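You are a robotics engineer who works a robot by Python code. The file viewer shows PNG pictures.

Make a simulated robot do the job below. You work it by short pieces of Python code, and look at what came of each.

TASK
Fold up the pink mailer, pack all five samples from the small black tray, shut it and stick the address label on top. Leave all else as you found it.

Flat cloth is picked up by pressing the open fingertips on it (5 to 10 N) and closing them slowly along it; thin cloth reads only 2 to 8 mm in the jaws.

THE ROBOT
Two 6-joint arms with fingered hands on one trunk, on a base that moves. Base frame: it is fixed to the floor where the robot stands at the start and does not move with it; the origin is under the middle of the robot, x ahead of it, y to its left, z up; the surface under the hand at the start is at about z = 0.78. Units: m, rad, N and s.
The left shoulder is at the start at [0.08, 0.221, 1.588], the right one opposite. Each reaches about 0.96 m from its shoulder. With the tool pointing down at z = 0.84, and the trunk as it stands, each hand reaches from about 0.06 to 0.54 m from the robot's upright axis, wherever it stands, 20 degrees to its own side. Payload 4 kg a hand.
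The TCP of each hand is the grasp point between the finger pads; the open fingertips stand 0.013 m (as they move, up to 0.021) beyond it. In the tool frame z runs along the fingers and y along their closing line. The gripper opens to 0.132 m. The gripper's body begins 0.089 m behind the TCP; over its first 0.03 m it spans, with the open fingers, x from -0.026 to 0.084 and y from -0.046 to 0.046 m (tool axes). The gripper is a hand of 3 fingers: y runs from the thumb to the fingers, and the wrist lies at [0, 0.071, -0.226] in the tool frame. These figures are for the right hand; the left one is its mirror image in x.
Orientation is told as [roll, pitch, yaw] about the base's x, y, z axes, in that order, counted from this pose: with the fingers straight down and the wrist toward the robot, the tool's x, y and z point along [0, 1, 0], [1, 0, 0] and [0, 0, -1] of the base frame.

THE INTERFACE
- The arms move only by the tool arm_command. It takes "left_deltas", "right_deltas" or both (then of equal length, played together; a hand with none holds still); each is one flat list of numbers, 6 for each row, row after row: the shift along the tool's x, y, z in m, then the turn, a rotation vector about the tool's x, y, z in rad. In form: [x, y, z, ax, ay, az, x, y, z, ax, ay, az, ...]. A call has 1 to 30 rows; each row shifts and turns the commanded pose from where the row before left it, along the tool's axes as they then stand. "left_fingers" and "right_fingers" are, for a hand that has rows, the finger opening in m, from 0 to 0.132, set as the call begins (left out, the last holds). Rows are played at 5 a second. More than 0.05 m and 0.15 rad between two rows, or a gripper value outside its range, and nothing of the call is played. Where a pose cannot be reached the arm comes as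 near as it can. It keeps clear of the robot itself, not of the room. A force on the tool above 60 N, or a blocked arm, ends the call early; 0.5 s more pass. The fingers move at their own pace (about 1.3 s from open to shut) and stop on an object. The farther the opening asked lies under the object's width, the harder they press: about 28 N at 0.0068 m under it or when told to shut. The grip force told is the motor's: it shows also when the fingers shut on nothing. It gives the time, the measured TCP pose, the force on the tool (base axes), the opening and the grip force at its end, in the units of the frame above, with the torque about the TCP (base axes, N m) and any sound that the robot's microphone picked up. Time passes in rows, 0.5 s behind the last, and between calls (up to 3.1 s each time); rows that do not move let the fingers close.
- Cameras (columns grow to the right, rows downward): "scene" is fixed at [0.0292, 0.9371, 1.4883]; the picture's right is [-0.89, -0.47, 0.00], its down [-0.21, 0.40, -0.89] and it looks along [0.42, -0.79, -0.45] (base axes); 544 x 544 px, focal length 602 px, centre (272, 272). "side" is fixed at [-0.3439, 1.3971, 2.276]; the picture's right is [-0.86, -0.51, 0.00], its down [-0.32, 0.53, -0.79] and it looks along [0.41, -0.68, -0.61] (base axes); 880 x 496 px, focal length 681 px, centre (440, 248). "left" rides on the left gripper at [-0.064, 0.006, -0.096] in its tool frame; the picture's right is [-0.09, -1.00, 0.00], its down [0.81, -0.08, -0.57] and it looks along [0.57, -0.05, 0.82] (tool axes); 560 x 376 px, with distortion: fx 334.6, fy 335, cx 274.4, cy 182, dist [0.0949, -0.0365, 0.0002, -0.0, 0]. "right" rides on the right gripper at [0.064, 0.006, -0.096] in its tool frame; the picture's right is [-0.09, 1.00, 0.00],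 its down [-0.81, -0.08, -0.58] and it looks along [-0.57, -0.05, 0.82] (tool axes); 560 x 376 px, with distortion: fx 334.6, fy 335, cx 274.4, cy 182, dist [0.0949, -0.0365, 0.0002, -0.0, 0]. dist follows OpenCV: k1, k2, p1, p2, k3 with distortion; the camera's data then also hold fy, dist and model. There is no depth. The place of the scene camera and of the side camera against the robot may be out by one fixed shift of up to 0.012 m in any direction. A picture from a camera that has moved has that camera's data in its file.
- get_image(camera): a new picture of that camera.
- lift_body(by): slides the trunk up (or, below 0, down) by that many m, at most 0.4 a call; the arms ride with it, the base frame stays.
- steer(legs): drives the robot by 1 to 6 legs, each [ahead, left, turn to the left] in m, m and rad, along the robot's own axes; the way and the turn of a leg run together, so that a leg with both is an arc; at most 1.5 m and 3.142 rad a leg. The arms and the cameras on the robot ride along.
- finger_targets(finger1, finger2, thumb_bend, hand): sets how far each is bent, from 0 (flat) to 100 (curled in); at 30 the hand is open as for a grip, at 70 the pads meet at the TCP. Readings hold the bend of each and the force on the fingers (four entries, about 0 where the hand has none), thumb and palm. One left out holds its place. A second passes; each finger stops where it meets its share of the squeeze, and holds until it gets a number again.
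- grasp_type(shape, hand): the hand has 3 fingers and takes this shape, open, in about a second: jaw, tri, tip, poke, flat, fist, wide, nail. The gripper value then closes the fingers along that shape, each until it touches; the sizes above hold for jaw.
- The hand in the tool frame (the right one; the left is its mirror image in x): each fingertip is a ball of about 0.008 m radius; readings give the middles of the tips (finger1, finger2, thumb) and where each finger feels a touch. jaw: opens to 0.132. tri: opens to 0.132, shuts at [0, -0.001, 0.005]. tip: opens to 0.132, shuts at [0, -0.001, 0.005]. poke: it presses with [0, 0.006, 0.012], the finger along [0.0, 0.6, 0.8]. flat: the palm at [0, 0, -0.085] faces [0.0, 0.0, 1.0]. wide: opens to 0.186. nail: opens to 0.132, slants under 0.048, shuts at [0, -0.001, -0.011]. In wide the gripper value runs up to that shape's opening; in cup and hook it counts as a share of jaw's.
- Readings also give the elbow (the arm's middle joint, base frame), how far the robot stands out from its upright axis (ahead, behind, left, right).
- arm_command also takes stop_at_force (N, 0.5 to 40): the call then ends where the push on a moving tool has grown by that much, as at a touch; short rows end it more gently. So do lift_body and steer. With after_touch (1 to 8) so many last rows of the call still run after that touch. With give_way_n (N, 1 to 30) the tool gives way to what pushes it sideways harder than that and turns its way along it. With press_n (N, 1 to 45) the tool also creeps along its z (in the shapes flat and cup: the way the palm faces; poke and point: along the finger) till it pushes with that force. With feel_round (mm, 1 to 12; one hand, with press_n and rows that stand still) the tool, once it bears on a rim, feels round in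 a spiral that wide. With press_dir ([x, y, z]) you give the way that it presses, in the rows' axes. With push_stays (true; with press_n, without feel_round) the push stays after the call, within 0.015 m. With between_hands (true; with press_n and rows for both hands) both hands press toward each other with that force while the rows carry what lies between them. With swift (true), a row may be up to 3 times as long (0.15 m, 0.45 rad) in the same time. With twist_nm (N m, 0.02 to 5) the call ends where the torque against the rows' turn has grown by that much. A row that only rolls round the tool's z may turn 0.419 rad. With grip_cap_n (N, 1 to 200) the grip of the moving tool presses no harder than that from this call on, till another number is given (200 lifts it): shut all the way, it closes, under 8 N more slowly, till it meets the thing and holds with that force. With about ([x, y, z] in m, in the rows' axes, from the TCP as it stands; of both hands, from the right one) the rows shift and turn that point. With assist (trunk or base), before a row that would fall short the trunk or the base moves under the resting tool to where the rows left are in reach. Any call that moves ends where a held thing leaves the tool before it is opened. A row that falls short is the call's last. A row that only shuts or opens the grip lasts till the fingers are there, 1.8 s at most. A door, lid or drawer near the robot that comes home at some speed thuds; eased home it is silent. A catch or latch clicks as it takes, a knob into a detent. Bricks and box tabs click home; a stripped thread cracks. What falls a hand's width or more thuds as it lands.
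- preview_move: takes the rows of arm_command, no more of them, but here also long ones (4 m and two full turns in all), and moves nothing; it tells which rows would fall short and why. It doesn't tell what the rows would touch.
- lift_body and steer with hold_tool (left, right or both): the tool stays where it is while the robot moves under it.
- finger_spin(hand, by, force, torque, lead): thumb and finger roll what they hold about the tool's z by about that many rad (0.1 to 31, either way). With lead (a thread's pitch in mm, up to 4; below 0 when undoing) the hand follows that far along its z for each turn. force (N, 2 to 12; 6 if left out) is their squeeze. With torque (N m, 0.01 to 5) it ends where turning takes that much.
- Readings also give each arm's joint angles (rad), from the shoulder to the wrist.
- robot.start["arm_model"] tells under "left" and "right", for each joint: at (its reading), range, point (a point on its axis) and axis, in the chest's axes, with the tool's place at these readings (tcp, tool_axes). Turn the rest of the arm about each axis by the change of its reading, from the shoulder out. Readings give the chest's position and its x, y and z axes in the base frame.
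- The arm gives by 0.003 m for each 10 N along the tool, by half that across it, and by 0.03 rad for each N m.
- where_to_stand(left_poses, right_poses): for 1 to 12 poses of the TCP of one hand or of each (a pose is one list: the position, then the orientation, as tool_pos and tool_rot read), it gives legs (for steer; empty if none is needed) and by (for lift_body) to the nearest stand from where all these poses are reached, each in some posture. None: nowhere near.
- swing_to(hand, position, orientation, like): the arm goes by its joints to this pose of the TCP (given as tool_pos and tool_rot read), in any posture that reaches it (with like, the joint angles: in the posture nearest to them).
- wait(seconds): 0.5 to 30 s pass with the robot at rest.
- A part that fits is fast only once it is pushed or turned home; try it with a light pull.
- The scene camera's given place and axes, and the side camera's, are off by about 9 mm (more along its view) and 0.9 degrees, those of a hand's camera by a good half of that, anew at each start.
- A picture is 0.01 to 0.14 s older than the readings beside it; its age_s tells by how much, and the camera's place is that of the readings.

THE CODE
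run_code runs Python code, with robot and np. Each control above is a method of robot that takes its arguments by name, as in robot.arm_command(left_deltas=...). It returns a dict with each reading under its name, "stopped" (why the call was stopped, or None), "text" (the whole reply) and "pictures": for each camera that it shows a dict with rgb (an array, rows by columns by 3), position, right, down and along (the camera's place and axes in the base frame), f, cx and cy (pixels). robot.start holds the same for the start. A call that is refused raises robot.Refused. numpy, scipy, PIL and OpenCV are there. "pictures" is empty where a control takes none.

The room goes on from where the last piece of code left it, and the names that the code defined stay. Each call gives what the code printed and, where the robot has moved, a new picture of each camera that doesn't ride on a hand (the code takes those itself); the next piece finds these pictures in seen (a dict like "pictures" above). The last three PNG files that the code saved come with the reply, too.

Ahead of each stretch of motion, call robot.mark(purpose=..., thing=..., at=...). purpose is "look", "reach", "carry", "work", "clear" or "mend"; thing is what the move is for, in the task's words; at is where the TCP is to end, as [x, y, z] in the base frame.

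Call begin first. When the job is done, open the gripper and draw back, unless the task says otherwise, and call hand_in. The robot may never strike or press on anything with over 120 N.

Request:
begin()

```text
The code runs in /workdir/runs/start0.
t: 0.0
left_tool_pos: [0.5645, -0.0573, 1.0036]
left_tool_rot: [0.001, 0.003, 0.001]
left_contact_force: [-0.1, -0.5, 1.3]
left_wrist_torque: [0.0, -0.01, 0.01]
left_opening: 0.1319
left_grip_force: 0.0
left_shape: jaw
left_bend: [30.0, 30.0, 30.0]
left_finger forces: [0.0, 0.1, 0.0, 0.0, 0.0, 0.1]
left_fingertips: [[-0.0118, 0.0733, 0.0051], [0.0122, 0.0741, 0.005], [-0.001, -0.075, 0.0038]]
left_joint angles: [-0.464, 0.808, 0.0, 0.501, 0.312, -1.934, 0.482]
left_elbow: [0.3465, 0.0852, 1.3572]
right_tool_pos: [0.4788, -0.4843, 0.9509]
right_tool_rot: [0.003, 0.0, 0.001]
right_contact_force: [0.2, -0.2, -0.6]
right_wrist_torque: [-0.05, -0.02, 0.03]
right_opening: 0.1318
right_grip_force: 0.1
right_shape: jaw
right_bend: [30.0, 30.0, 30.0]
right_finger forces: [0.0, 0.1, 0.0, 0.0, 0.0, 0.1]
right_fingertips: [[0.012, 0.074, 0.0046], [-0.0123, 0.0733, 0.0042], [-0.0006, -0.0748, 0.0036]]
right_joint angles: [0.511, 0.468, 0.0, 0.946, -0.356, -2.016, -0.567]
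right_elbow: [0.2569, -0.3203, 1.269]
trunk travel left (down, up): [-0.84, 0.0]
robot x, y, heading: [-0.0035, -0.0017, 0.003]
stands out: [0.701, 0.29, 0.315, 0.539]
chest position: [0.0043, -0.0022, 1.588]
chest axes: [[1.0, 0.0, -0.0031], [0.0, 1.0, 0.0015], [0.0031, -0.0015, 1.0]]
at 0 s; pictures: scene, side
```

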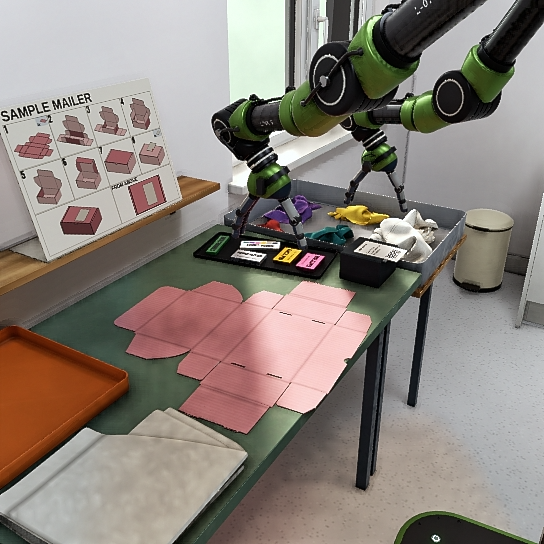

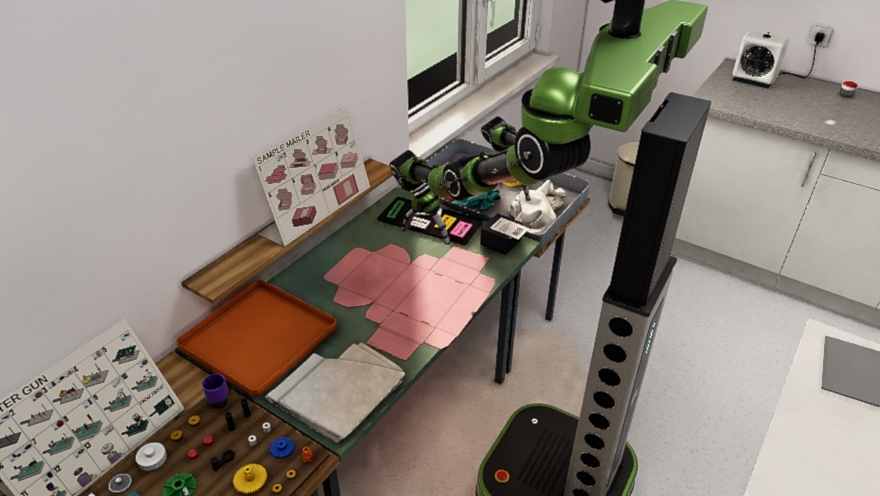

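```python
import numpy as np, cv2, json
from PIL import Image
print(robot.start.keys())
print([m for m in dir(robot) if not m.startswith('_')])
print(robot.start['arm_model'])
P={}
for c in ['scene','side','left','right']:
    r=robot.get_image(camera=c)
    P[c]=r['pictures'][c]
    print(c,{k:v for k,v in P[c].items() if k!='rgb'})
def save(a,name,box=None,s=1):
    im=Image.fromarray(a)
    if box: im=im.crop(box)
    im=im.resize((int(im.width*s),int(im.height*s)),Image.LANCZOS)
    im.save(name)
save(P['scene']['rgb'],'card.png',(0,70,200,270),5)
save(P['left']['rgb'],'l.png',None,2)
save(P['right']['rgb'],'r.png',None,2)
```

```text
dict_keys(['stopped', 'text', 't', 'left_tool_pos', 'left_tool_rot', 'left_contact_force', 'left_wrist_torque', 'left_opening', 'left_grip_force', 'left_shape', 'left_bend', 'left_finger forces', 'left_fingertips', 'left_joint angles', 'left_elbow', 'right_tool_pos', 'right_tool_rot', 'right_contact_force', 'right_wrist_torque', 'right_opening', 'right_grip_force', 'right_shape', 'right_bend', 'right_finger forces', 'right_fingertips', 'right_joint angles', 'right_elbow', 'trunk travel left (down, up)', 'robot x, y, heading', 'stands out', 'chest position', 'chest axes', 'pictures', 'arm_model'])
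['Refused', 'start']
{'left': {'at': [-0.46513, 0.80756, 0.0, 0.50126, 0.31276, -1.93348, 0.48154], 'range': [[-1.8675, 1.8675], [-1.15192, 2.16421], [0.0, 0.0], [0.03491, 2.56563], [-2.86234, 2.86234], [-2.00713, 2.00713], [-3.00197, 3.00197]], 'point': [[0.0747, 0.2233, 0.1037], [0.0751, 0.2232, 0.0], [0.148, 0.1866, -0.0774], [0.3414, 0.0896, -0.2307], [0.4273, 0.0465, -0.2954], [0.6283, -0.0544, -0.3549], [0.5835, -0.0544, -0.4088]], 'axis': [[-0.0031, 0.0015, 1.0], [-0.4485, -0.8938, -0.0001], [0.0, 0.0, 0.0], [-0.4485, -0.8938, -0.0001], [-0.8641, 0.4335, 0.2558], [-0.3564, -0.8858, 0.2973], [0.6389, 0.0012, 0.7693]], 'slides': [False, False, False, False, False, False, False], 'tcp': [0.5587, -0.0547, -0.5809], 'tool_axes': [[0.0002, 1.0, -0.0017], [1.0, -0.0002, 0.0051], [0.0051, -0.0017, -1.0]]}, 'right': {'at': [0.51225, 0.46705, 0.0, 0.94649, -0.35622, -2.01655, -0.56653], 'range': [[-1.8675, 1.8675], [-1.15192, 2.16421], [0.0, 0.0], [0.03491, 2.56563], [-2.86234, 2.86234], [-2.00713, 2.00713], [-3.00197, 3.00197]], 'point': [[0.0747, -0.2183, 0.1043], [0.0751, -0.2185, 0.0007], [0.1195, -0.2434, -0.0996], [0.2527, -0.3183, -0.3164], [0.342, -0.3684, -0.3706], [0.5423, -0.4811, -0.4063], [0.4976, -0.4812, -0.4601]], 'axis': [[0.0031, -0.0015, -1.0], [-0.4901, -0.8717, -0.0002], [0.0, 0.0, 0.0], [-0.4901, -0.8717, -0.0002], [0.8614, -0.4843, -0.1532], [-0.4128, -0.8432, 0.3444], [-0.6384, -0.0018, -0.7697]], 'slides': [False, False, False, False, False, False, False], 'tcp': [0.4729, -0.4816, -0.6323], 'tool_axes': [[-0.0004, 1.0, -0.002], [1.0, 0.0004, 0.0057], [0.0057, -0.002, -1.0]]}}
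scene {'position': array([0.0292, 0.9371, 1.4883]), 'right': array([-0.8852, -0.4652,  0.    ]), 'down': array([-0.2081,  0.396 , -0.8944]), 'along': array([ 0.4161, -0.7917, -0.4473]), 'f': 602.1, 'cx': 272.0, 'cy': 272.0, 'age_s': 0.056}
side {'position': array([-0.3439,  1.3971,  2.276 ]), 'right': array([-0.8574, -0.5146,  0.    ]), 'down': array([-0.3156,  0.5259, -0.7898]), 'along': array([ 0.4065, -0.6772, -0.6133]), 'f': 681.4, 'cx': 440.0, 'cy': 248.0, 'age_s': 0.064}
left {'position': array([ 0.5694, -0.1217,  1.1018]), 'right': array([-0.9957, -0.0923,  0.0013]), 'down': array([-0.0748,  0.8147,  0.5751]), 'along': array([-0.0542,  0.5725, -0.8182]), 'f': 334.6, 'cx': 274.4, 'cy': 182.0, 'fy': 335.0, 'dist': array([ 0.0949, -0.0365,  0.0002, -0.    ,  0.    ]), 'model': 'radial', 'age_s': 0.025}
right {'position': array([ 0.4843, -0.4209,  1.048 ]), 'right': array([ 9.957e-01, -9.180e-02,  1.000e-04]), 'down': array([-0.0752, -0.8152,  0.5743]), 'along': array([-0.0527, -0.5719, -0.8187]), 'f': 334.6, 'cx': 274.4, 'cy': 182.0, 'fy': 335.0, 'dist': array([ 0.0949, -0.0365,  0.0002, -0.    ,  0.    ]), 'model': 'radial', 'age_s': 0.033}
at 0 s; pictures: card.png, l.png, r.png
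```

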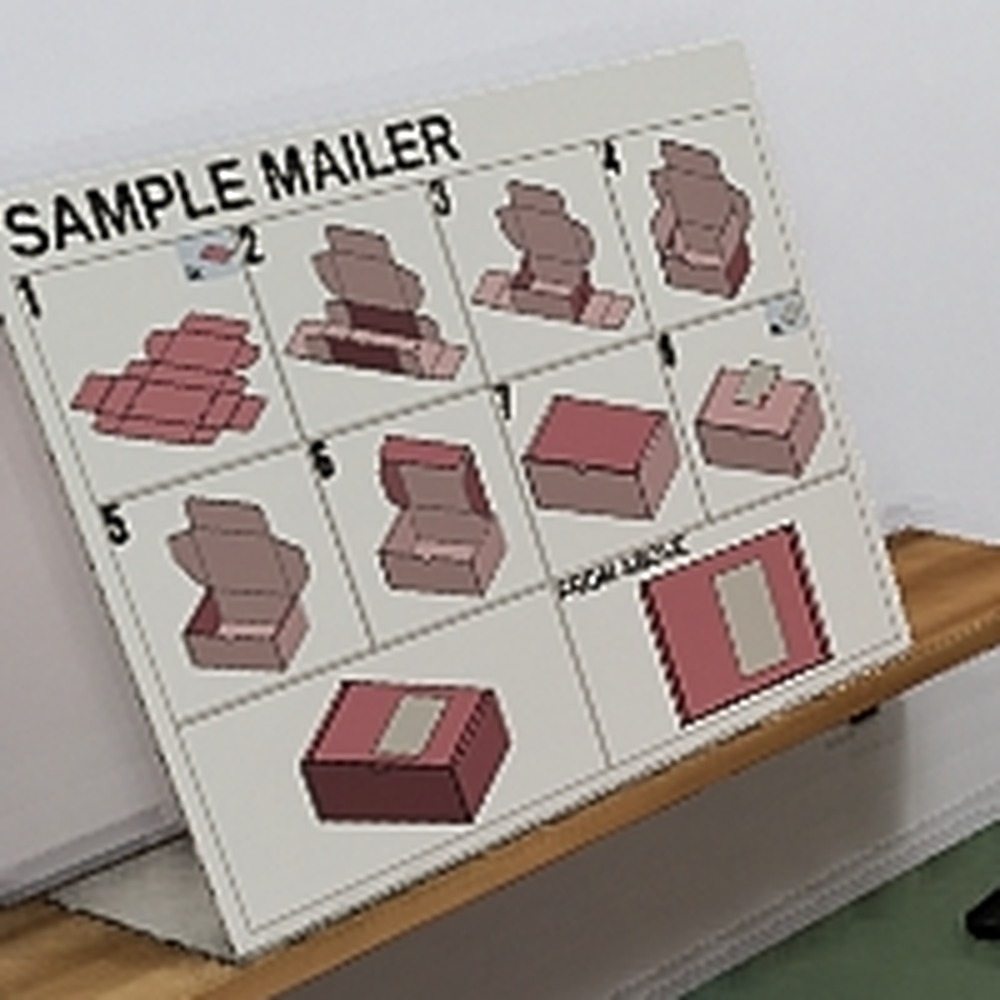

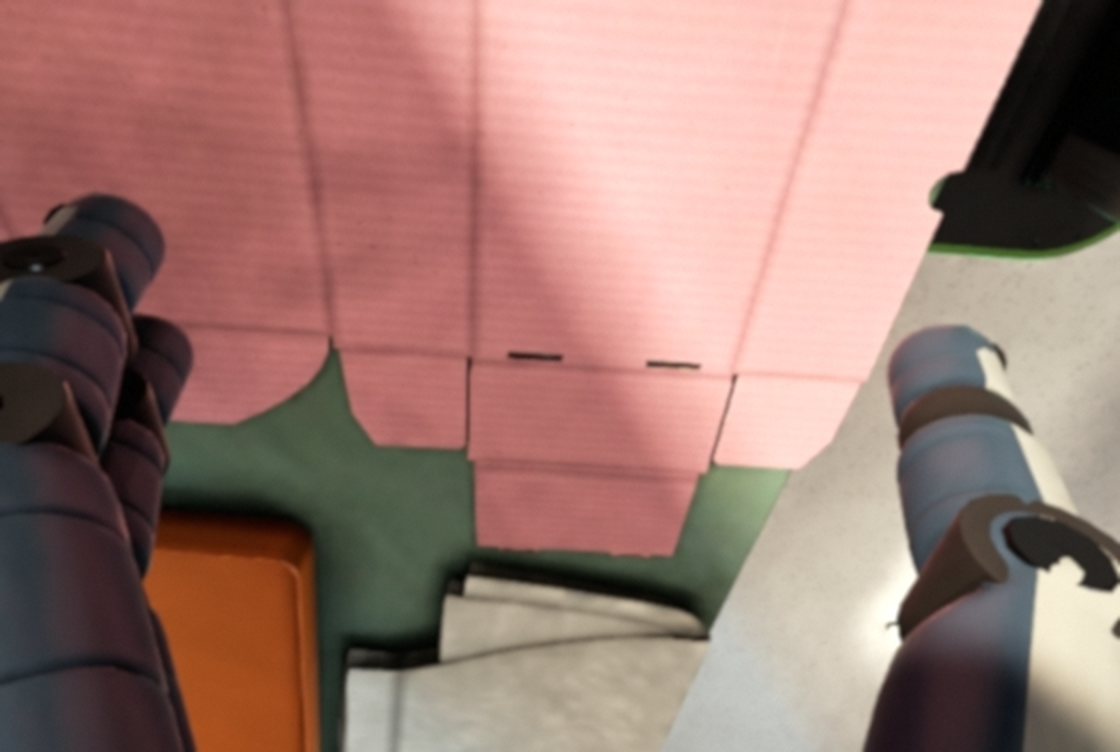

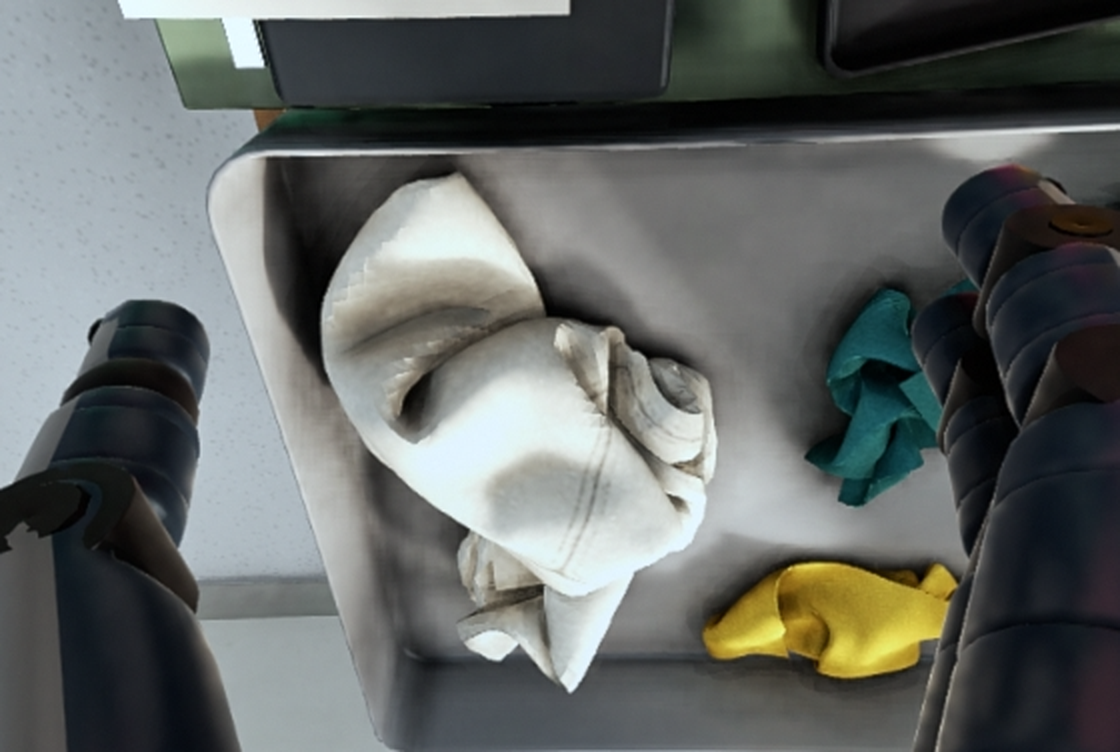

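```python
def grab(c,n=1):
    acc=None
    for i in range(n):
        p=robot.get_image(camera=c)['pictures'][c]
        acc=p['rgb'].astype(float) if acc is None else acc+p['rgb']
    p=dict(p); p['rgb']=np.clip(acc/n,0,255).astype(np.uint8)
    return p
def proj(p,X):
    X=np.asarray(X,float); d=X-p['position']
    x=d@p['right'];y=d@p['down'];z=d@p['along']
    x=x/z;y=y/z
    if 'dist' in p:
        k=p['dist'];r2=x*x+y*y
        f=1+k[0]*r2+k[1]*r2*r2+k[4]*r2**3
        x,y=x*f+2*k[2]*x*y+k[3]*(r2+2*x*x),y*f+k[2]*(r2+2*y*y)+2*k[3]*x*y
    return np.stack([p['cx']+p['f']*x,p['cy']+p.get('fy',p['f'])*y],-1)
def ray(p,u,v):
    x=(u-p['cx'])/p['f'];y=(v-p['cy'])/p.get('fy',p['f'])
    if 'dist' in p:
        K=np.array([[p['f'],0,p['cx']],[0,p['fy'],p['cy']],[0,0,1]])
        x,y=cv2.undistortPoints(np.array([[[u,v]]],float),K,np.array(p['dist']))[0,0]
    d=x*p['right']+y*p['down']+p['along']
    return d/np.linalg.norm(d)
def onz(p,u,v,z):
    d=ray(p,u,v);return p['position']+d*(z-p['position'][2])/d[2]
def tri(*obs):
    A=np.zeros((3,3));b=np.zeros(3)
    for p,u,v in obs:
        d=ray(p,u,v);M=np.eye(3)-np.outer(d,d);A+=M;b+=M@p['position']
    X=np.linalg.solve(A,b)
    return X,[np.round(proj(p,X)-[u,v],1) for p,u,v in obs]
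def ortho(p,z,xr,yr,res=0.0008,grid=0.05):
    xs=np.arange(xr[1],xr[0],-res);ys=np.arange(yr[1],yr[0],-res)
    Y,X=np.meshgrid(ys,xs)
    W=np.stack([X,Y,np.full_like(X,z)],-1)
    uv=proj(p,W).astype(np.float32)
    d=(W-p['position']); zz=d@p['along']; bad=(zz<0.01)|(np.hypot(d@p['right'],d@p['down'])/np.maximum(zz,1e-6)>1.2)
    uv[bad]=-100
    im=cv2.remap(p['rgb'],uv[...,0],uv[...,1],cv2.INTER_CUBIC)
    if grid:
        for x in np.arange(np.ceil(xr[0]/grid)*grid,xr[1],grid):
            r=int(round((xr[1]-x)/res)); cv2.putText(im,'%.2f'%x,(2,r),0,0.4,(255,255,0),1)
            for y in np.arange(np.ceil(yr[0]/grid)*grid,yr[1],grid):
                c=int(round((yr[1]-y)/res)); cv2.drawMarker(im,(c,r),(0,255,255),cv2.MARKER_CROSS,7,1)
        for y in np.arange(np.ceil(yr[0]/grid)*grid,yr[1],grid):
            c=int(round((yr[1]-y)/res)); cv2.putText(im,'%.2f'%y,(c-15,12),0,0.4,(255,255,0),1)
    return im
for c in ['scene','side','left','right']: P[c]=grab(c,6)
P0=dict(P)
save(P['scene']['rgb'],'a.png',(100,200,430,450),4)
save(ortho(P['scene'],0.78,(0.3,0.95),(-0.55,0.4)),'b.png')
save(ortho(P['side'],0.78,(0.3,0.95),(-0.55,0.4)),'c.png')
```

```text
at 0 s; pictures: a.png, b.png, c.png
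```

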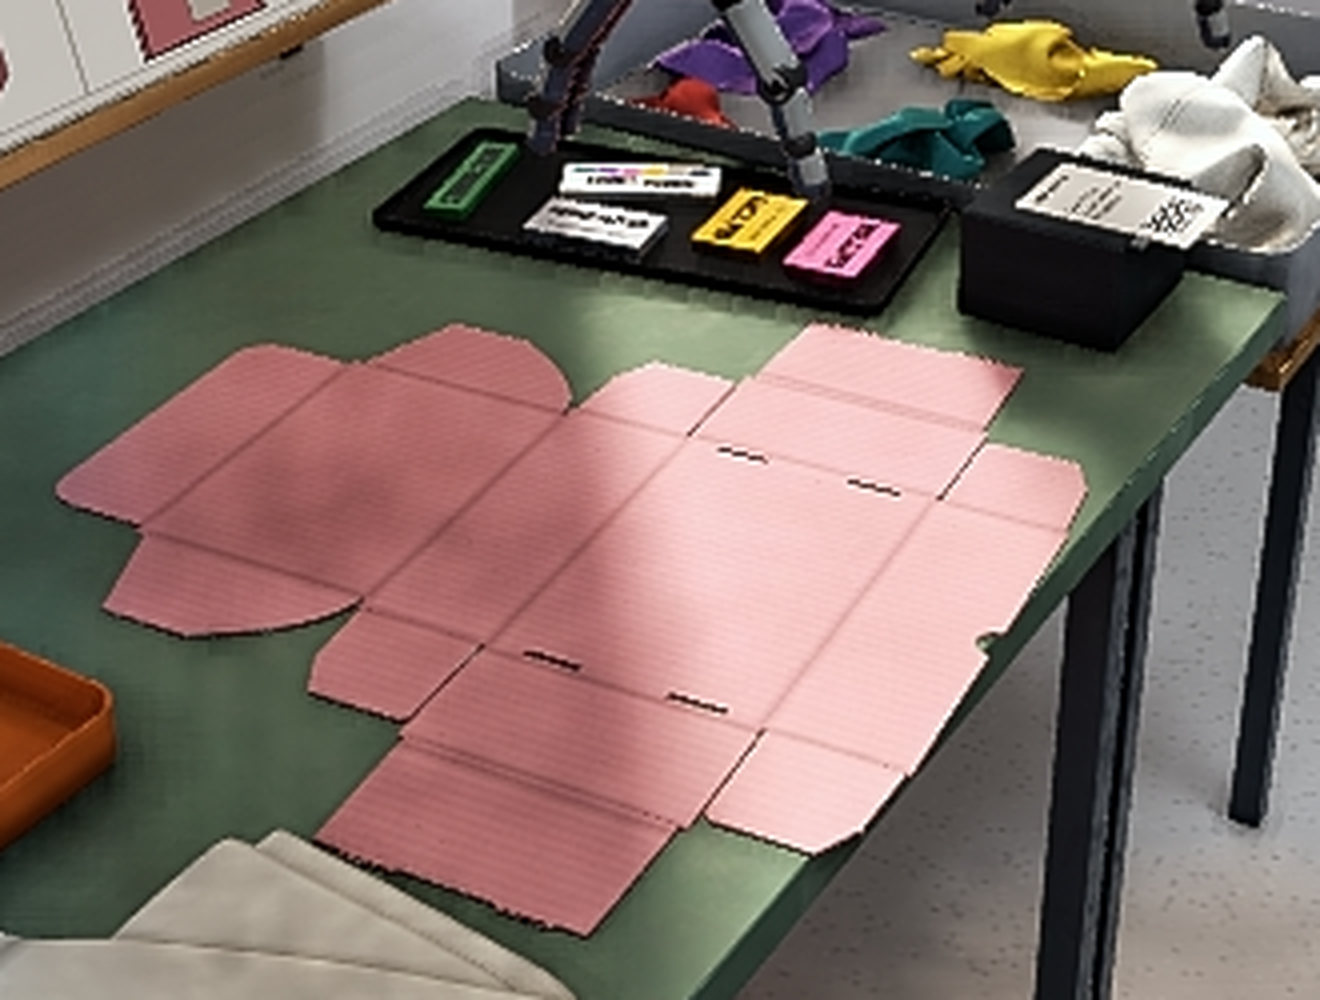

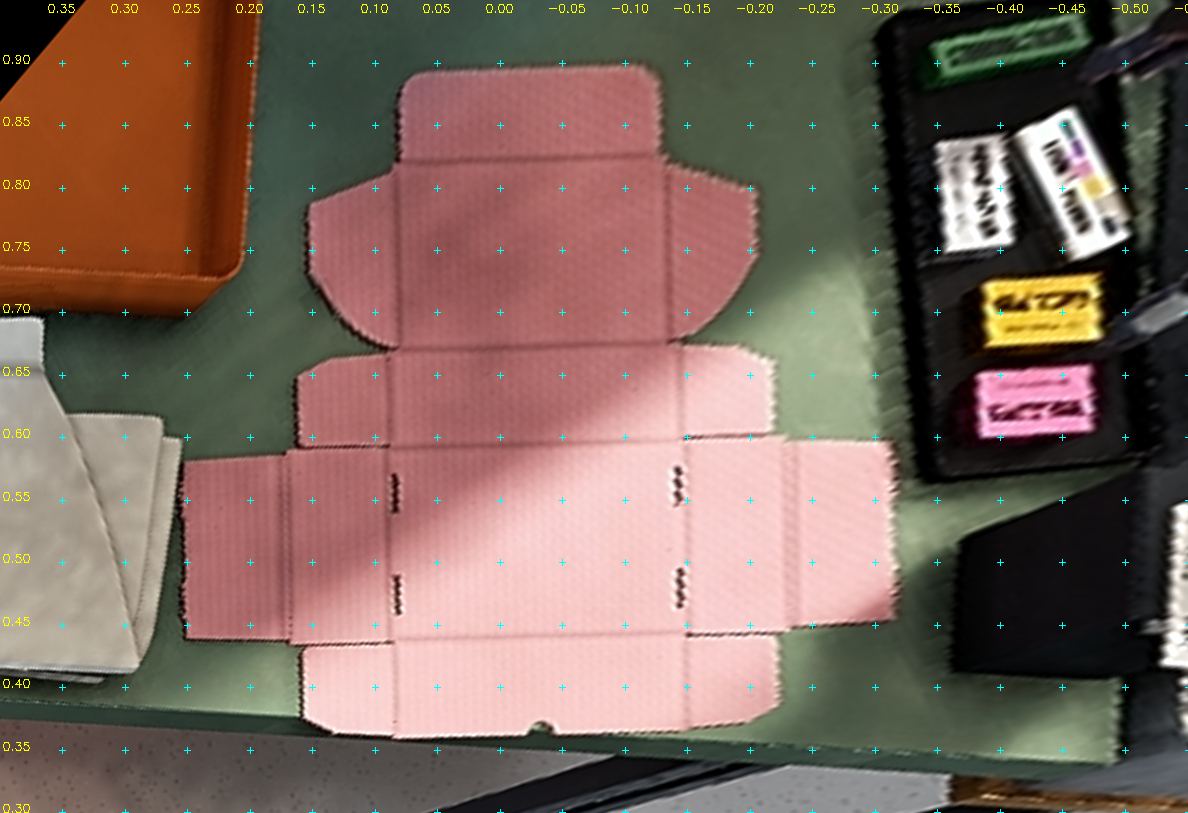

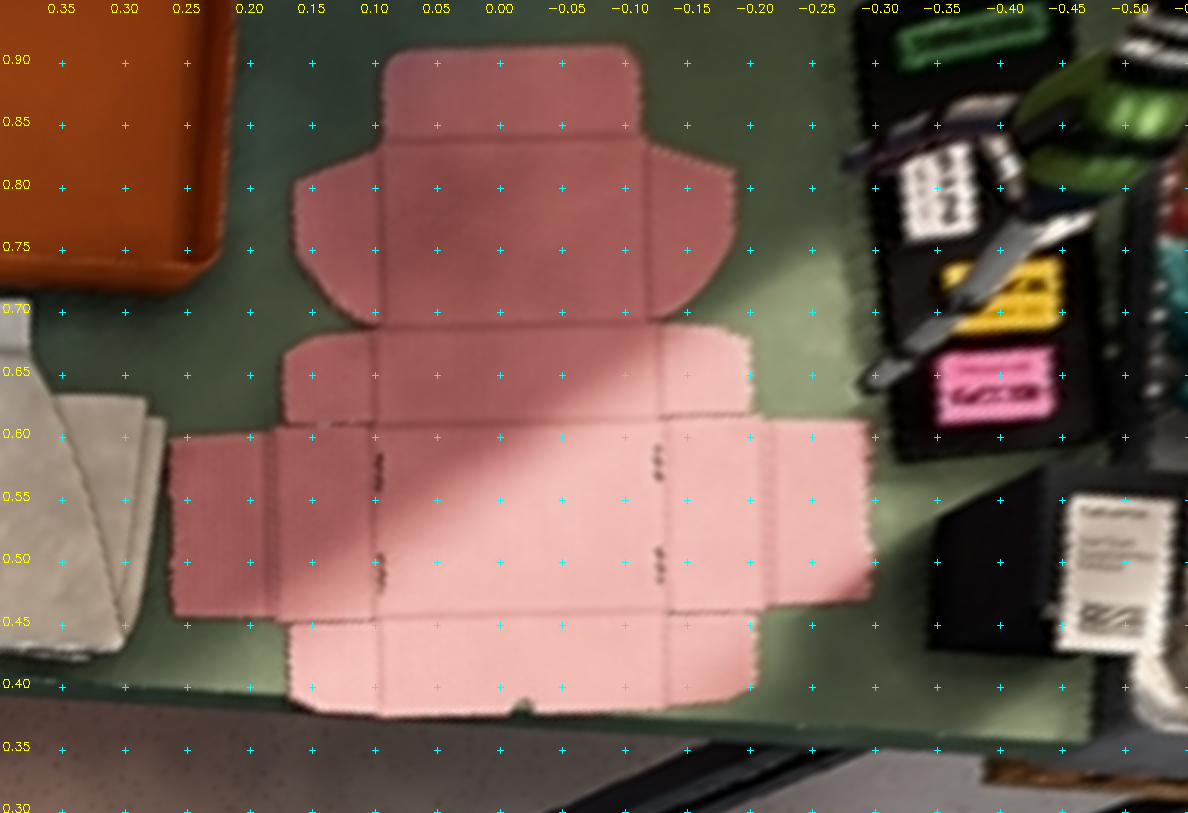

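```python
save(ortho(P['left'],0.78,(0.3,0.95),(-0.25,0.4),res=0.0006),'b.png')
p=grab('scene',16)
src=np.float32([[4,125],[151,91],[180,210],[51,258]])
# card corners
src=np.float32([[-3,109],[149,77.5],[183,198],[48,263]])
dst=np.float32([[0,0],[1400,0],[1400,1100],[0,1100]])
H=cv2.getPerspectiveTransform(src,dst)
save(cv2.warpPerspective(p['rgb'],H,(1400,1100),flags=cv2.INTER_LANCZOS4),'card.png')
save(p['rgb'],'a.png',(180,215,420,295),6)
```

```text
at 0 s; pictures: b.png, card.png, a.png
```

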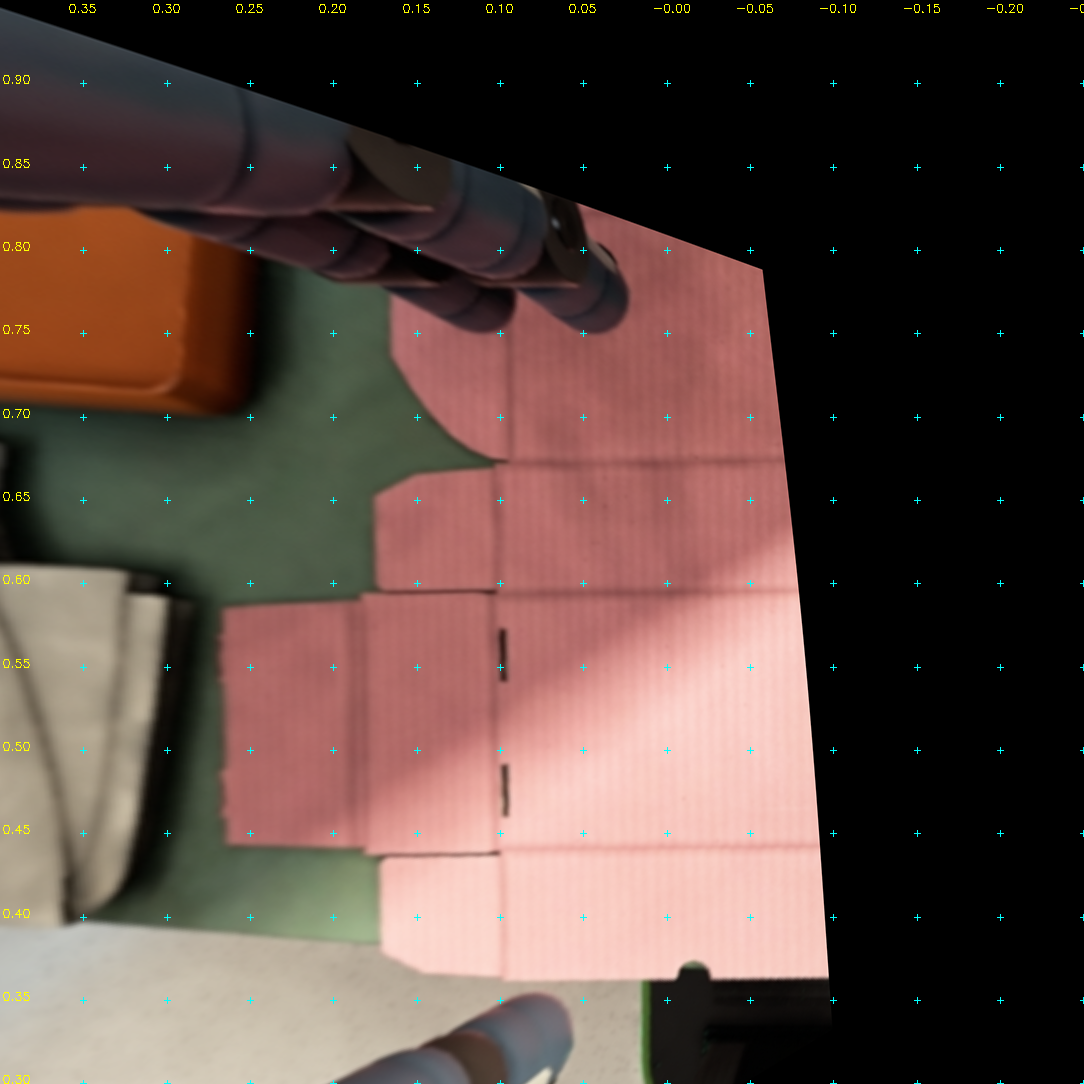

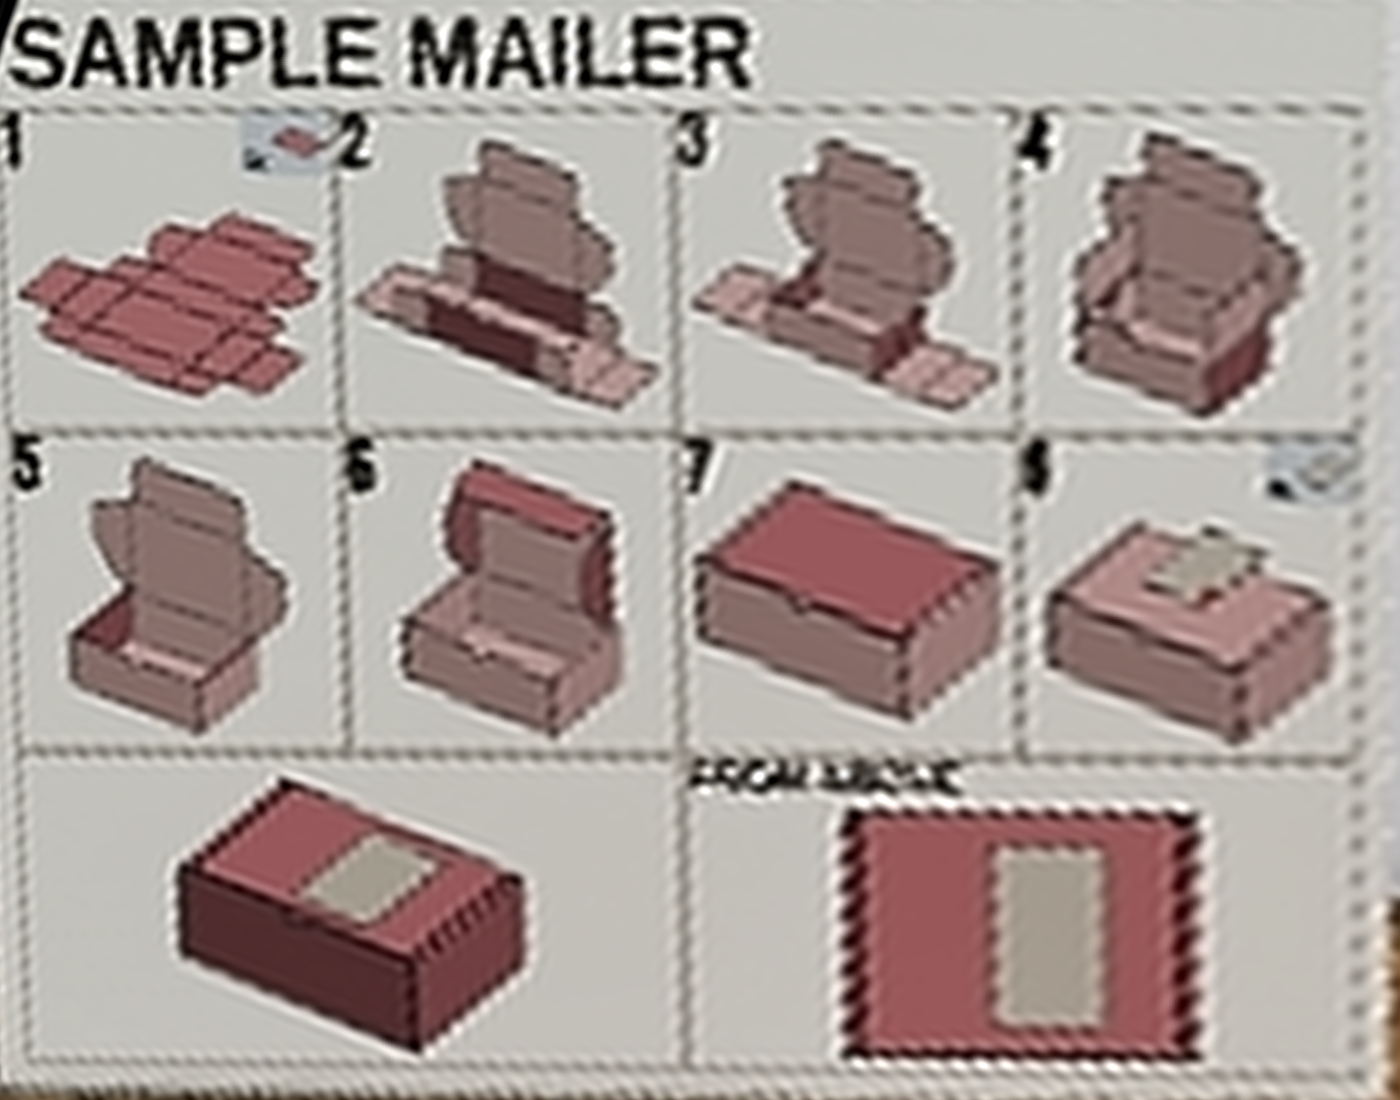

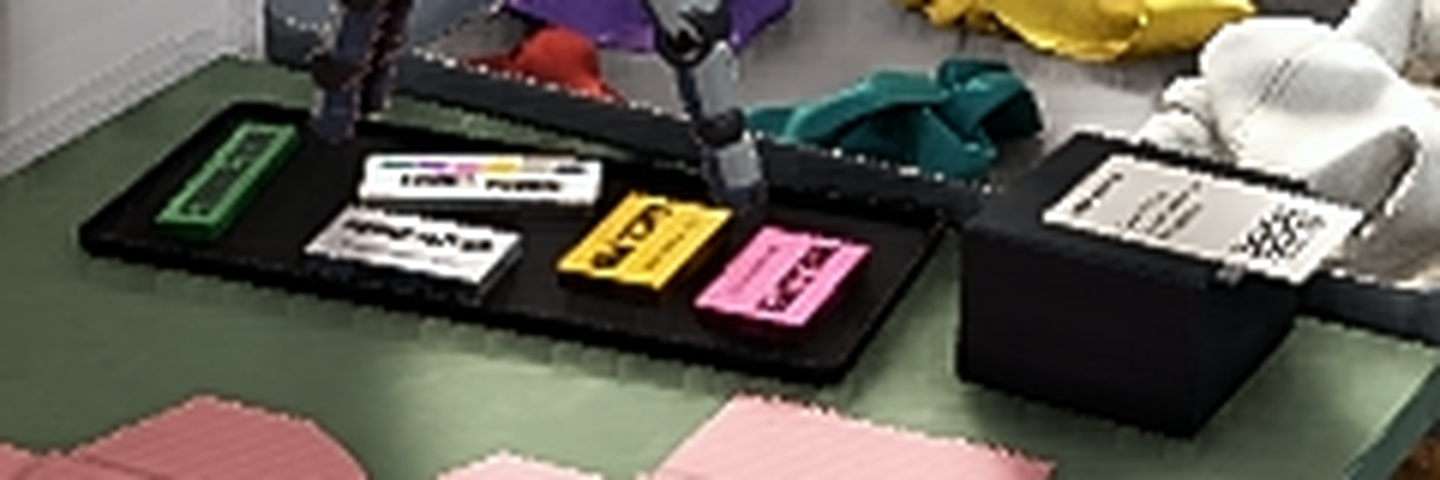

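```python
import time
from scipy.spatial.transform import Rotation as Rot
from scipy.optimize import least_squares
R0=np.array([[0,1,0],[1,0,0],[0,0,-1.]]).T
def rpy2R(r): return Rot.from_euler('xyz',r).as_matrix()@R0
def R2rpy(R): return Rot.from_matrix(R@R0.T).as_euler('xyz')
AM=robot.start['arm_model']
S=dict(robot.start)
def fk(h,q,chest=None,full=False):
    m=AM[h];R=np.eye(3);t=np.zeros(3);pts=[]
    for i in range(7):
        a=np.array(m['axis'][i]);p=np.array(m['point'][i])
        pts.append(R@p+t)
        if i==2: continue
        Ri=Rot.from_rotvec(a/np.linalg.norm(a)*(q[i]-m['at'][i])).as_matrix()
        t=t+R@(p-Ri@p);R=R@Ri
    p=R@np.array(m['tcp'])+t;Rt=R@np.array(m['tool_axes']).T
    cp,cR=chest if chest is not None else (np.array(S['chest position']),np.array(S['chest axes']).T)
    if full: return cp+cR@p,cR@Rt,[cp+cR@x for x in pts]
    return cp+cR@p,cR@Rt
for h in ['left','right']:
    p,R=fk(h,S[h+'_joint angles']);print(p,R2rpy(R),S[h+'_tool_pos'],S[h+'_tool_rot'])
save(P['scene']['rgb'],'a.png',(200,90,440,260),6)
save(P['left']['rgb'],'l.png',(420,140,560,376),4)
save(P['right']['rgb'],'r.png',(440,60,560,300),4)
for h in ['left','right']:
    R=rpy2R(S[h+'_tool_rot']);X=np.array(S[h+'_tool_pos'])+np.array(S[h+'_fingertips'])@R.T
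    print(h,proj(P[h],X),proj(P['scene'],X))
```

```text
[ 0.56162957 -0.0553015   1.00547249] [ 0.00085521 -0.00202897  0.00092868] [0.5645, -0.0573, 1.0036] [0.001, 0.003, 0.001]
[ 0.47608652 -0.48255161  0.95378894] [-0.00046207 -0.0035713   0.00216531] [0.4788, -0.4843, 0.9509] [0.003, 0.0, 0.001]
left [[ 46.33713499 114.12323827]
 [ 64.16312921 176.00855336]
 [478.95124173 179.35163538]] [[238.46321357 230.82071636]
 [232.25278508 234.65066449]
 [299.96515335 245.22373293]]
right [[506.61977412 112.80001007]
 [483.63651288 177.36325412]
 [ 67.45420827 183.2280478 ]] [[345.40095056 202.34996824]
 [349.02897121 199.48103196]
 [402.30309948 209.86092872]]
at 0 s; pictures: a.png, l.png, r.png
```

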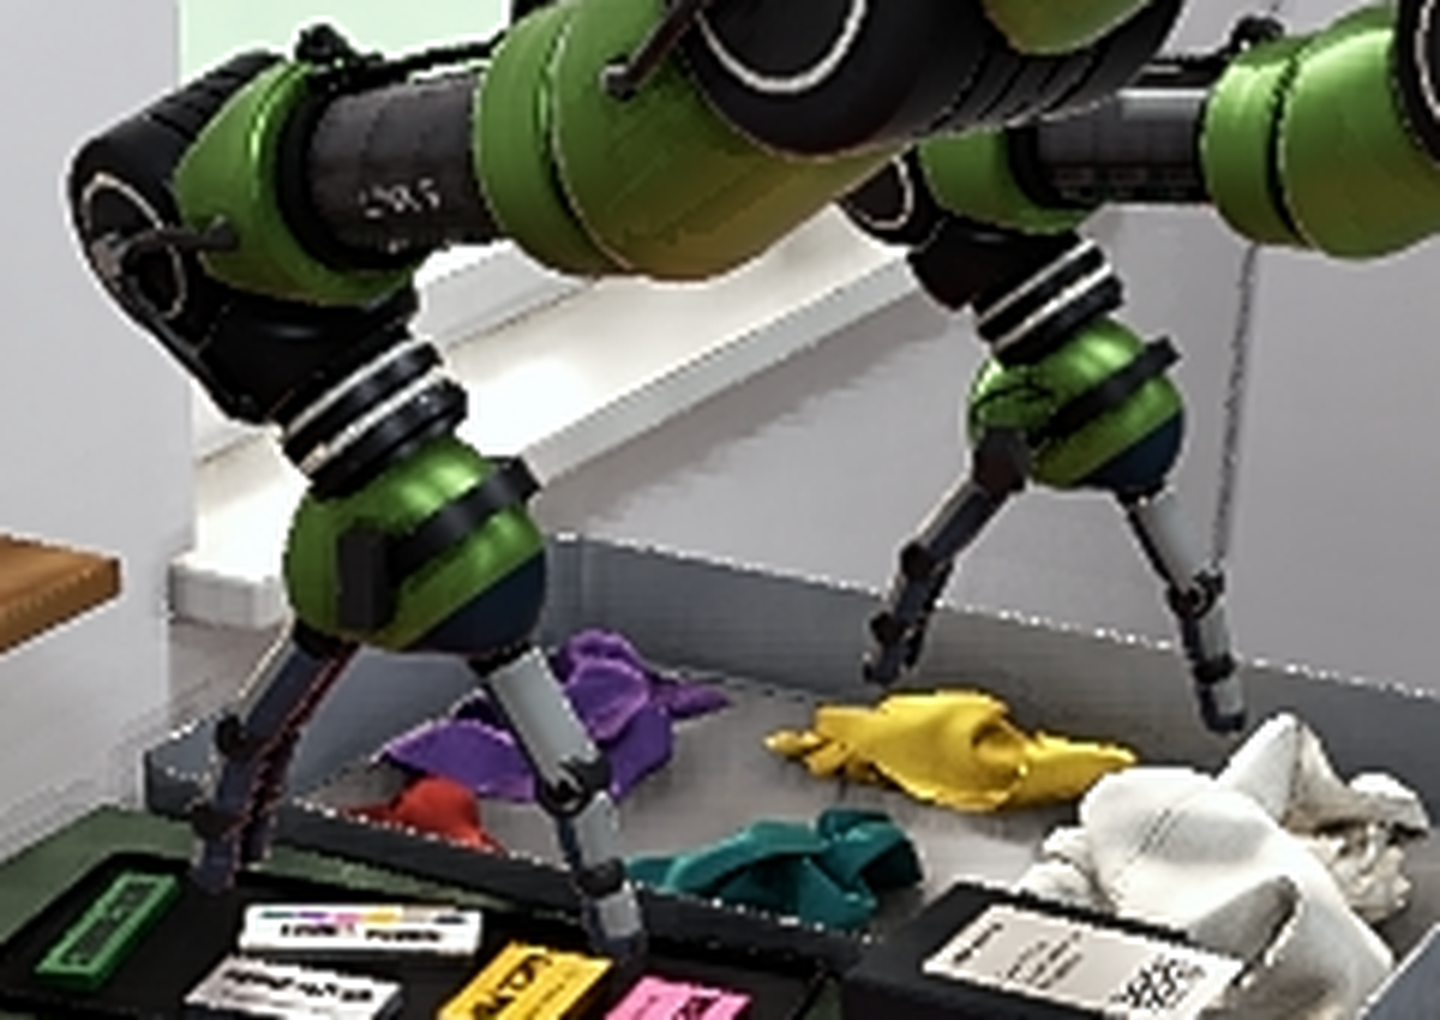

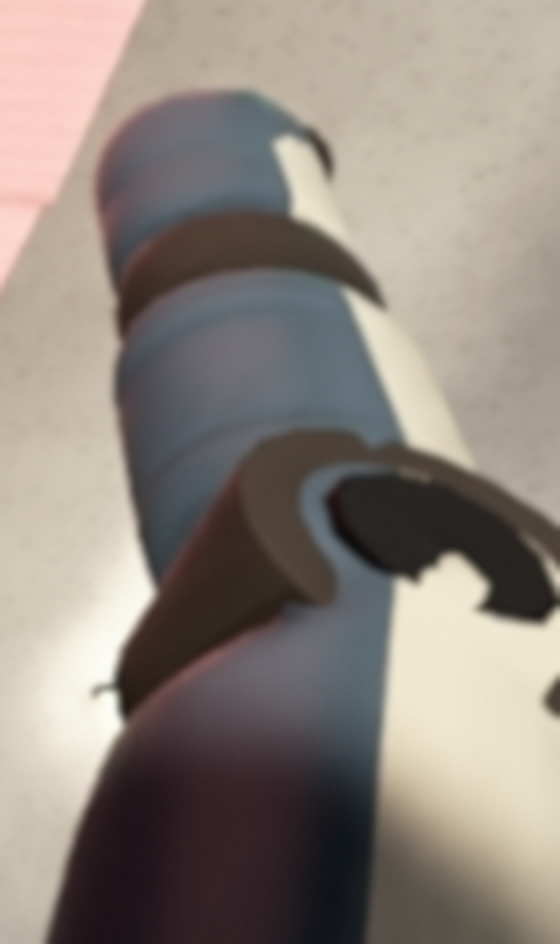

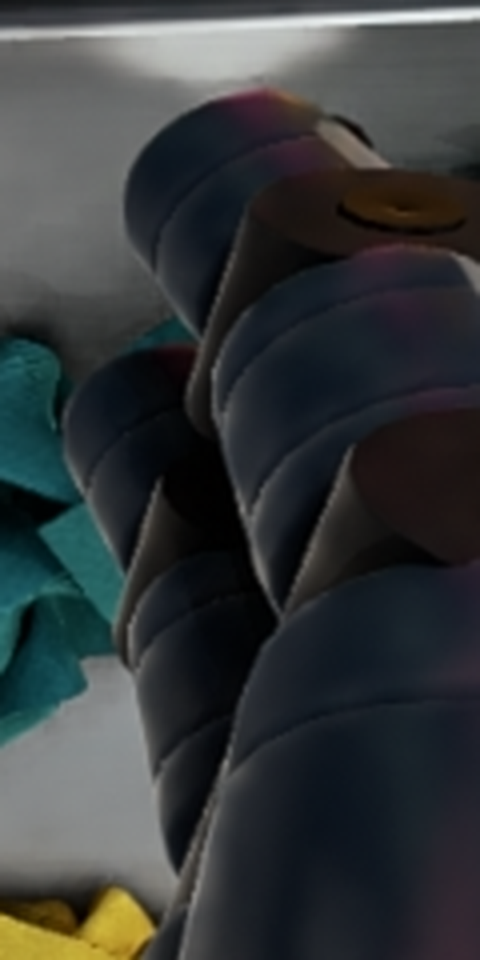

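```python
JI=[0,1,3,4,5,6]
def ik(h,p,R,q0,chest=None):
    rg=np.array(AM[h]['range'])[JI]
    def f(x):
        q=np.zeros(7);q[JI]=x
        pp,RR=fk(h,q,chest)
        return np.r_[pp-p,0.2*Rot.from_matrix(RR@R.T).as_rotvec()]
    x0=np.clip(np.array(q0)[JI],rg[:,0]+1e-3,rg[:,1]-1e-3)
    r=least_squares(f,x0,bounds=(rg[:,0],rg[:,1]),xtol=1e-6,ftol=1e-8,max_nfev=60)
    q=np.zeros(7);q[JI]=r.x
    return q,np.linalg.norm(r.fun)
def rx(a): return Rot.from_euler('x',a,degrees=True).as_matrix()
def ry(a): return Rot.from_euler('y',a,degrees=True).as_matrix()
def rz(a): return Rot.from_euler('z',a,degrees=True).as_matrix()
def ori(yaw=0,side=0,fwd=0):
    # yaw about vertical; side>0: fingers point to +y ; fwd>0: fingers point to +x
    return ry(-fwd)@rx(side)@rz(yaw)@R0
print(ori(0,30,0)[:,2],ori(0,0,30)[:,2],ori(-90)[:,1])
def chestat(dx,dy,dz): return (np.array([0.0043+dx,-0.0022+dy,1.588+dz]),np.eye(3))
poses={
'Rhold':('right',[0.50,-0.07,0.795],ori(90,0,25)),
'Rhold2':('right',[0.52,-0.07,0.795],ori(90,0,0)),
'Lwing':('left',[0.77,0.15,0.795],ori(-90,-15,0)),
'Lflap':('left',[0.845,0.08,0.795],ori(-90,-15,0)),
'Lside':('left',[0.52,0.25,0.795],ori(-90,-15,0)),
'Lside45':('left',[0.52,0.1,0.95],ori(-90,-50,0)),
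'Lpinch':('left',[0.52,0.1,0.82],ori(-90,0,0)),
'Lfront':('left',[0.39,0.08,0.80],ori(0,0,55)),
'Lback':('left',[0.60,0.08,0.85],ori(-90,-65,0)),
'Rgreen':('right',[0.91,-0.37,0.8],ori(10,0,10)),
'Rlabel':('right',[0.43,-0.38,0.87],ori(0,0,80)),
}
for dx,dz in [(0,-0.15),(0,-0.3),(0.1,-0.2),(0.1,-0.3),(0.2,-0.2),(0.2,-0.3)]:
    print(dx,dz)
    for k,(h,p,R) in poses.items():
        q,e=ik(h,np.array(p),R,S[h+'_joint angles'],chestat(dx,0,dz))
        print('   ',k,np.round(q[JI],2),'%.3f'%e)
```

```text
[ 0.         0.5       -0.8660254] [ 0.5        0.        -0.8660254] [ 2.22044605e-16 -1.00000000e+00  0.00000000e+00]
0 -0.15
    Rhold [-0.6   0.05  1.44 -0.79 -1.61 -0.79] 0.000
    Rhold2 [-0.47  0.33  1.13 -0.62 -1.78 -1.13] 0.000
    Lwing [-0.11  0.9   0.21 -0.51 -1.03 -1.17] 0.062
    Lflap [-0.19  0.92  0.21 -0.53 -0.94 -1.04] 0.118
    Lside [ 0.04  0.16  1.39 -0.44 -1.54 -1.6 ] 0.000
    Lside45 [ 0.02  0.18  1.72  0.18 -1.89 -1.53] 0.000
    Lpinch [-0.41  0.27  1.28 -0.65 -1.82 -1.24] 0.000
    Lfront [-0.71 -0.41  1.82 -0.18 -1.22  0.75] 0.000
    Lback [ 0.07  0.44  0.93  0.44 -1.42 -1.72] 0.000
    Rgreen [ 0.16  0.96  0.21 -0.2  -1.15 -0.24] 0.174
    Rlabel [ 0.85 -0.42  1.8   0.62 -0.98 -1.1 ] 0.000
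0 -0.3
    Rhold [-0.6   0.06  1.87 -0.85 -1.91 -1.12] 0.000
    Rhold2 [-0.46  0.28  1.61 -0.72 -2.01 -1.44] 0.025
    Lwing [-0.12  1.11  0.21 -0.45 -1.35 -1.34] 0.014
    Lflap [-0.19  1.12  0.21 -0.46 -1.21 -1.2 ] 0.069
    Lside [ 0.04  0.2   1.78 -0.47 -1.93 -1.79] 0.000
    Lside45 [ 0.05  0.2   2.03  0.31 -2.01 -1.45] 0.053
    Lpinch [-0.42  1.1   0.03 -0.65 -1.9  -1.14] 0.117
    Lfront [-0.7  -0.43  2.27 -0.17 -1.64  0.68] 0.000
    Lback [ 0.07  0.4   1.43  0.45 -1.83 -1.52] 0.000
    Rgreen [ 0.16  1.14  0.21 -0.19 -1.41 -0.28] 0.127
    Rlabel [ 0.85 -0.45  2.26  0.52 -1.34 -0.85] 0.000
0.1 -0.2
    Rhold [-0.78 -0.18  1.82 -0.79 -1.85 -0.77] 0.000
    Rhold2 [-0.58  0.05  1.63 -0.64 -2.01 -1.19] 0.004
    Lwing [-0.14  0.67  0.75 -0.43 -1.5  -1.39] 0.000
    Lflap [-0.22  0.97  0.21 -0.46 -1.2  -1.16] 0.035
    Lside [ 0.06 -0.11  1.85 -0.44 -1.7  -1.69] 0.000
    Lside45 [ 0.03 -0.08  2.14  0.21 -2.01 -1.5 ] 0.013
    Lpinch [-0.51  0.    1.76 -0.67 -2.01 -1.3 ] 0.009
    Lfront [-1.14 -0.61  2.08 -0.24 -1.37  1.17] 0.000
    Lback [ 0.08  0.1   1.55  0.44 -1.68 -1.61] 0.000
    Rgreen [ 0.18  1.    0.21 -0.2  -1.4  -0.28] 0.089
    Rlabel [ 1.33 -0.58  2.04  0.69 -1.33 -1.45] 0.000
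0.1 -0.3
    Rhold [-0.77 -0.17  2.09 -0.86 -2.01 -1.  ] 0.006
    Rhold2 [-0.55 -0.02  1.96 -0.69 -2.01 -1.38] 0.048
    Lwing [-0.14  0.63  1.11 -0.44 -1.79 -1.52] 0.000
    Lflap [-0.22  1.1   0.21 -0.43 -1.42 -1.26] 0.006
    Lside [ 0.06 -0.05  2.09 -0.48 -1.97 -1.83] 0.000
    Lside45 [-0.    1.14  0.03  0.2  -1.95 -1.97] 0.231
    Lpinch [-0.5   1.01  0.03 -0.63 -2.01 -1.11] 0.169
    Lfront [-1.14 -0.62  2.38 -0.24 -1.64  1.11] 0.000
    Lback [ 0.08  0.14  1.8   0.47 -1.94 -1.48] 0.000
    Rgreen [ 0.18  1.13  0.21 -0.2  -1.61 -0.32] 0.061
    Rlabel [ 1.33 -0.6   2.34  0.67 -1.55 -1.27] 0.000
0.2 -0.2
    Rhold [-1.06 -0.34  1.96 -0.72 -2.01 -0.54] 0.002
    Rhold2 [-0.72 -0.21  1.89 -0.56 -2.01 -1.05] 0.023
    Lwing [-0.16  0.31  1.33 -0.44 -1.71 -1.45] 0.000
    Lflap [-0.26  0.62  0.84 -0.42 -1.58 -1.29] 0.000
    Lside [ 0.08 -0.38  2.08 -0.44 -1.65 -1.7 ] 0.000
    Lside45 [ 0.03 -0.34  2.38  0.2  -2.01 -1.51] 0.008
    Lpinch [-0.7   0.78  0.03 -0.55 -1.98 -0.78] 0.172
    Lfront [-1.82 -0.63  2.09 -0.25 -1.53  1.83] 0.000
    Lback [ 0.11 -0.16  1.83  0.44 -1.71 -1.62] 0.000
    Rgreen [ 0.21  0.97  0.21 -0.21 -1.57 -0.33] 0.028
    Rlabel [ 1.87 -0.56  2.04  0.64 -1.7  -1.86] 0.010
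0.2 -0.3
    Rhold [-0.99 -0.43  2.28 -0.78 -2.01 -0.77] 0.033
    Rhold2 [-0.67 -0.3   2.22 -0.6  -2.01 -1.22] 0.063
    Lwing [-0.17  1.11  0.03 -0.43 -1.63 -1.4 ] 0.105
    Lflap [-0.26  0.6   1.17 -0.44 -1.86 -1.42] 0.000
    Lside [ 0.08 -0.33  2.34 -0.47 -1.93 -1.84] 0.000
    Lside45 [-0.    0.99  0.03  0.24 -1.99 -2.08] 0.293
    Lpinch [-0.61  0.9   0.03 -0.57 -2.01 -1.07] 0.221
    Lfront [-1.81 -0.66  2.39 -0.26 -1.79  1.76] 0.000
    Lback [ 0.11 -0.12  2.09  0.47 -1.98 -1.49] 0.000
    Rgreen [ 0.2   1.07  0.29 -0.22 -1.84 -0.38] 0.000
    Rlabel [ 1.87 -0.57  2.34  0.68 -1.92 -1.68] 0.009
at 0 s; pictures: none, as the robot has not moved
```

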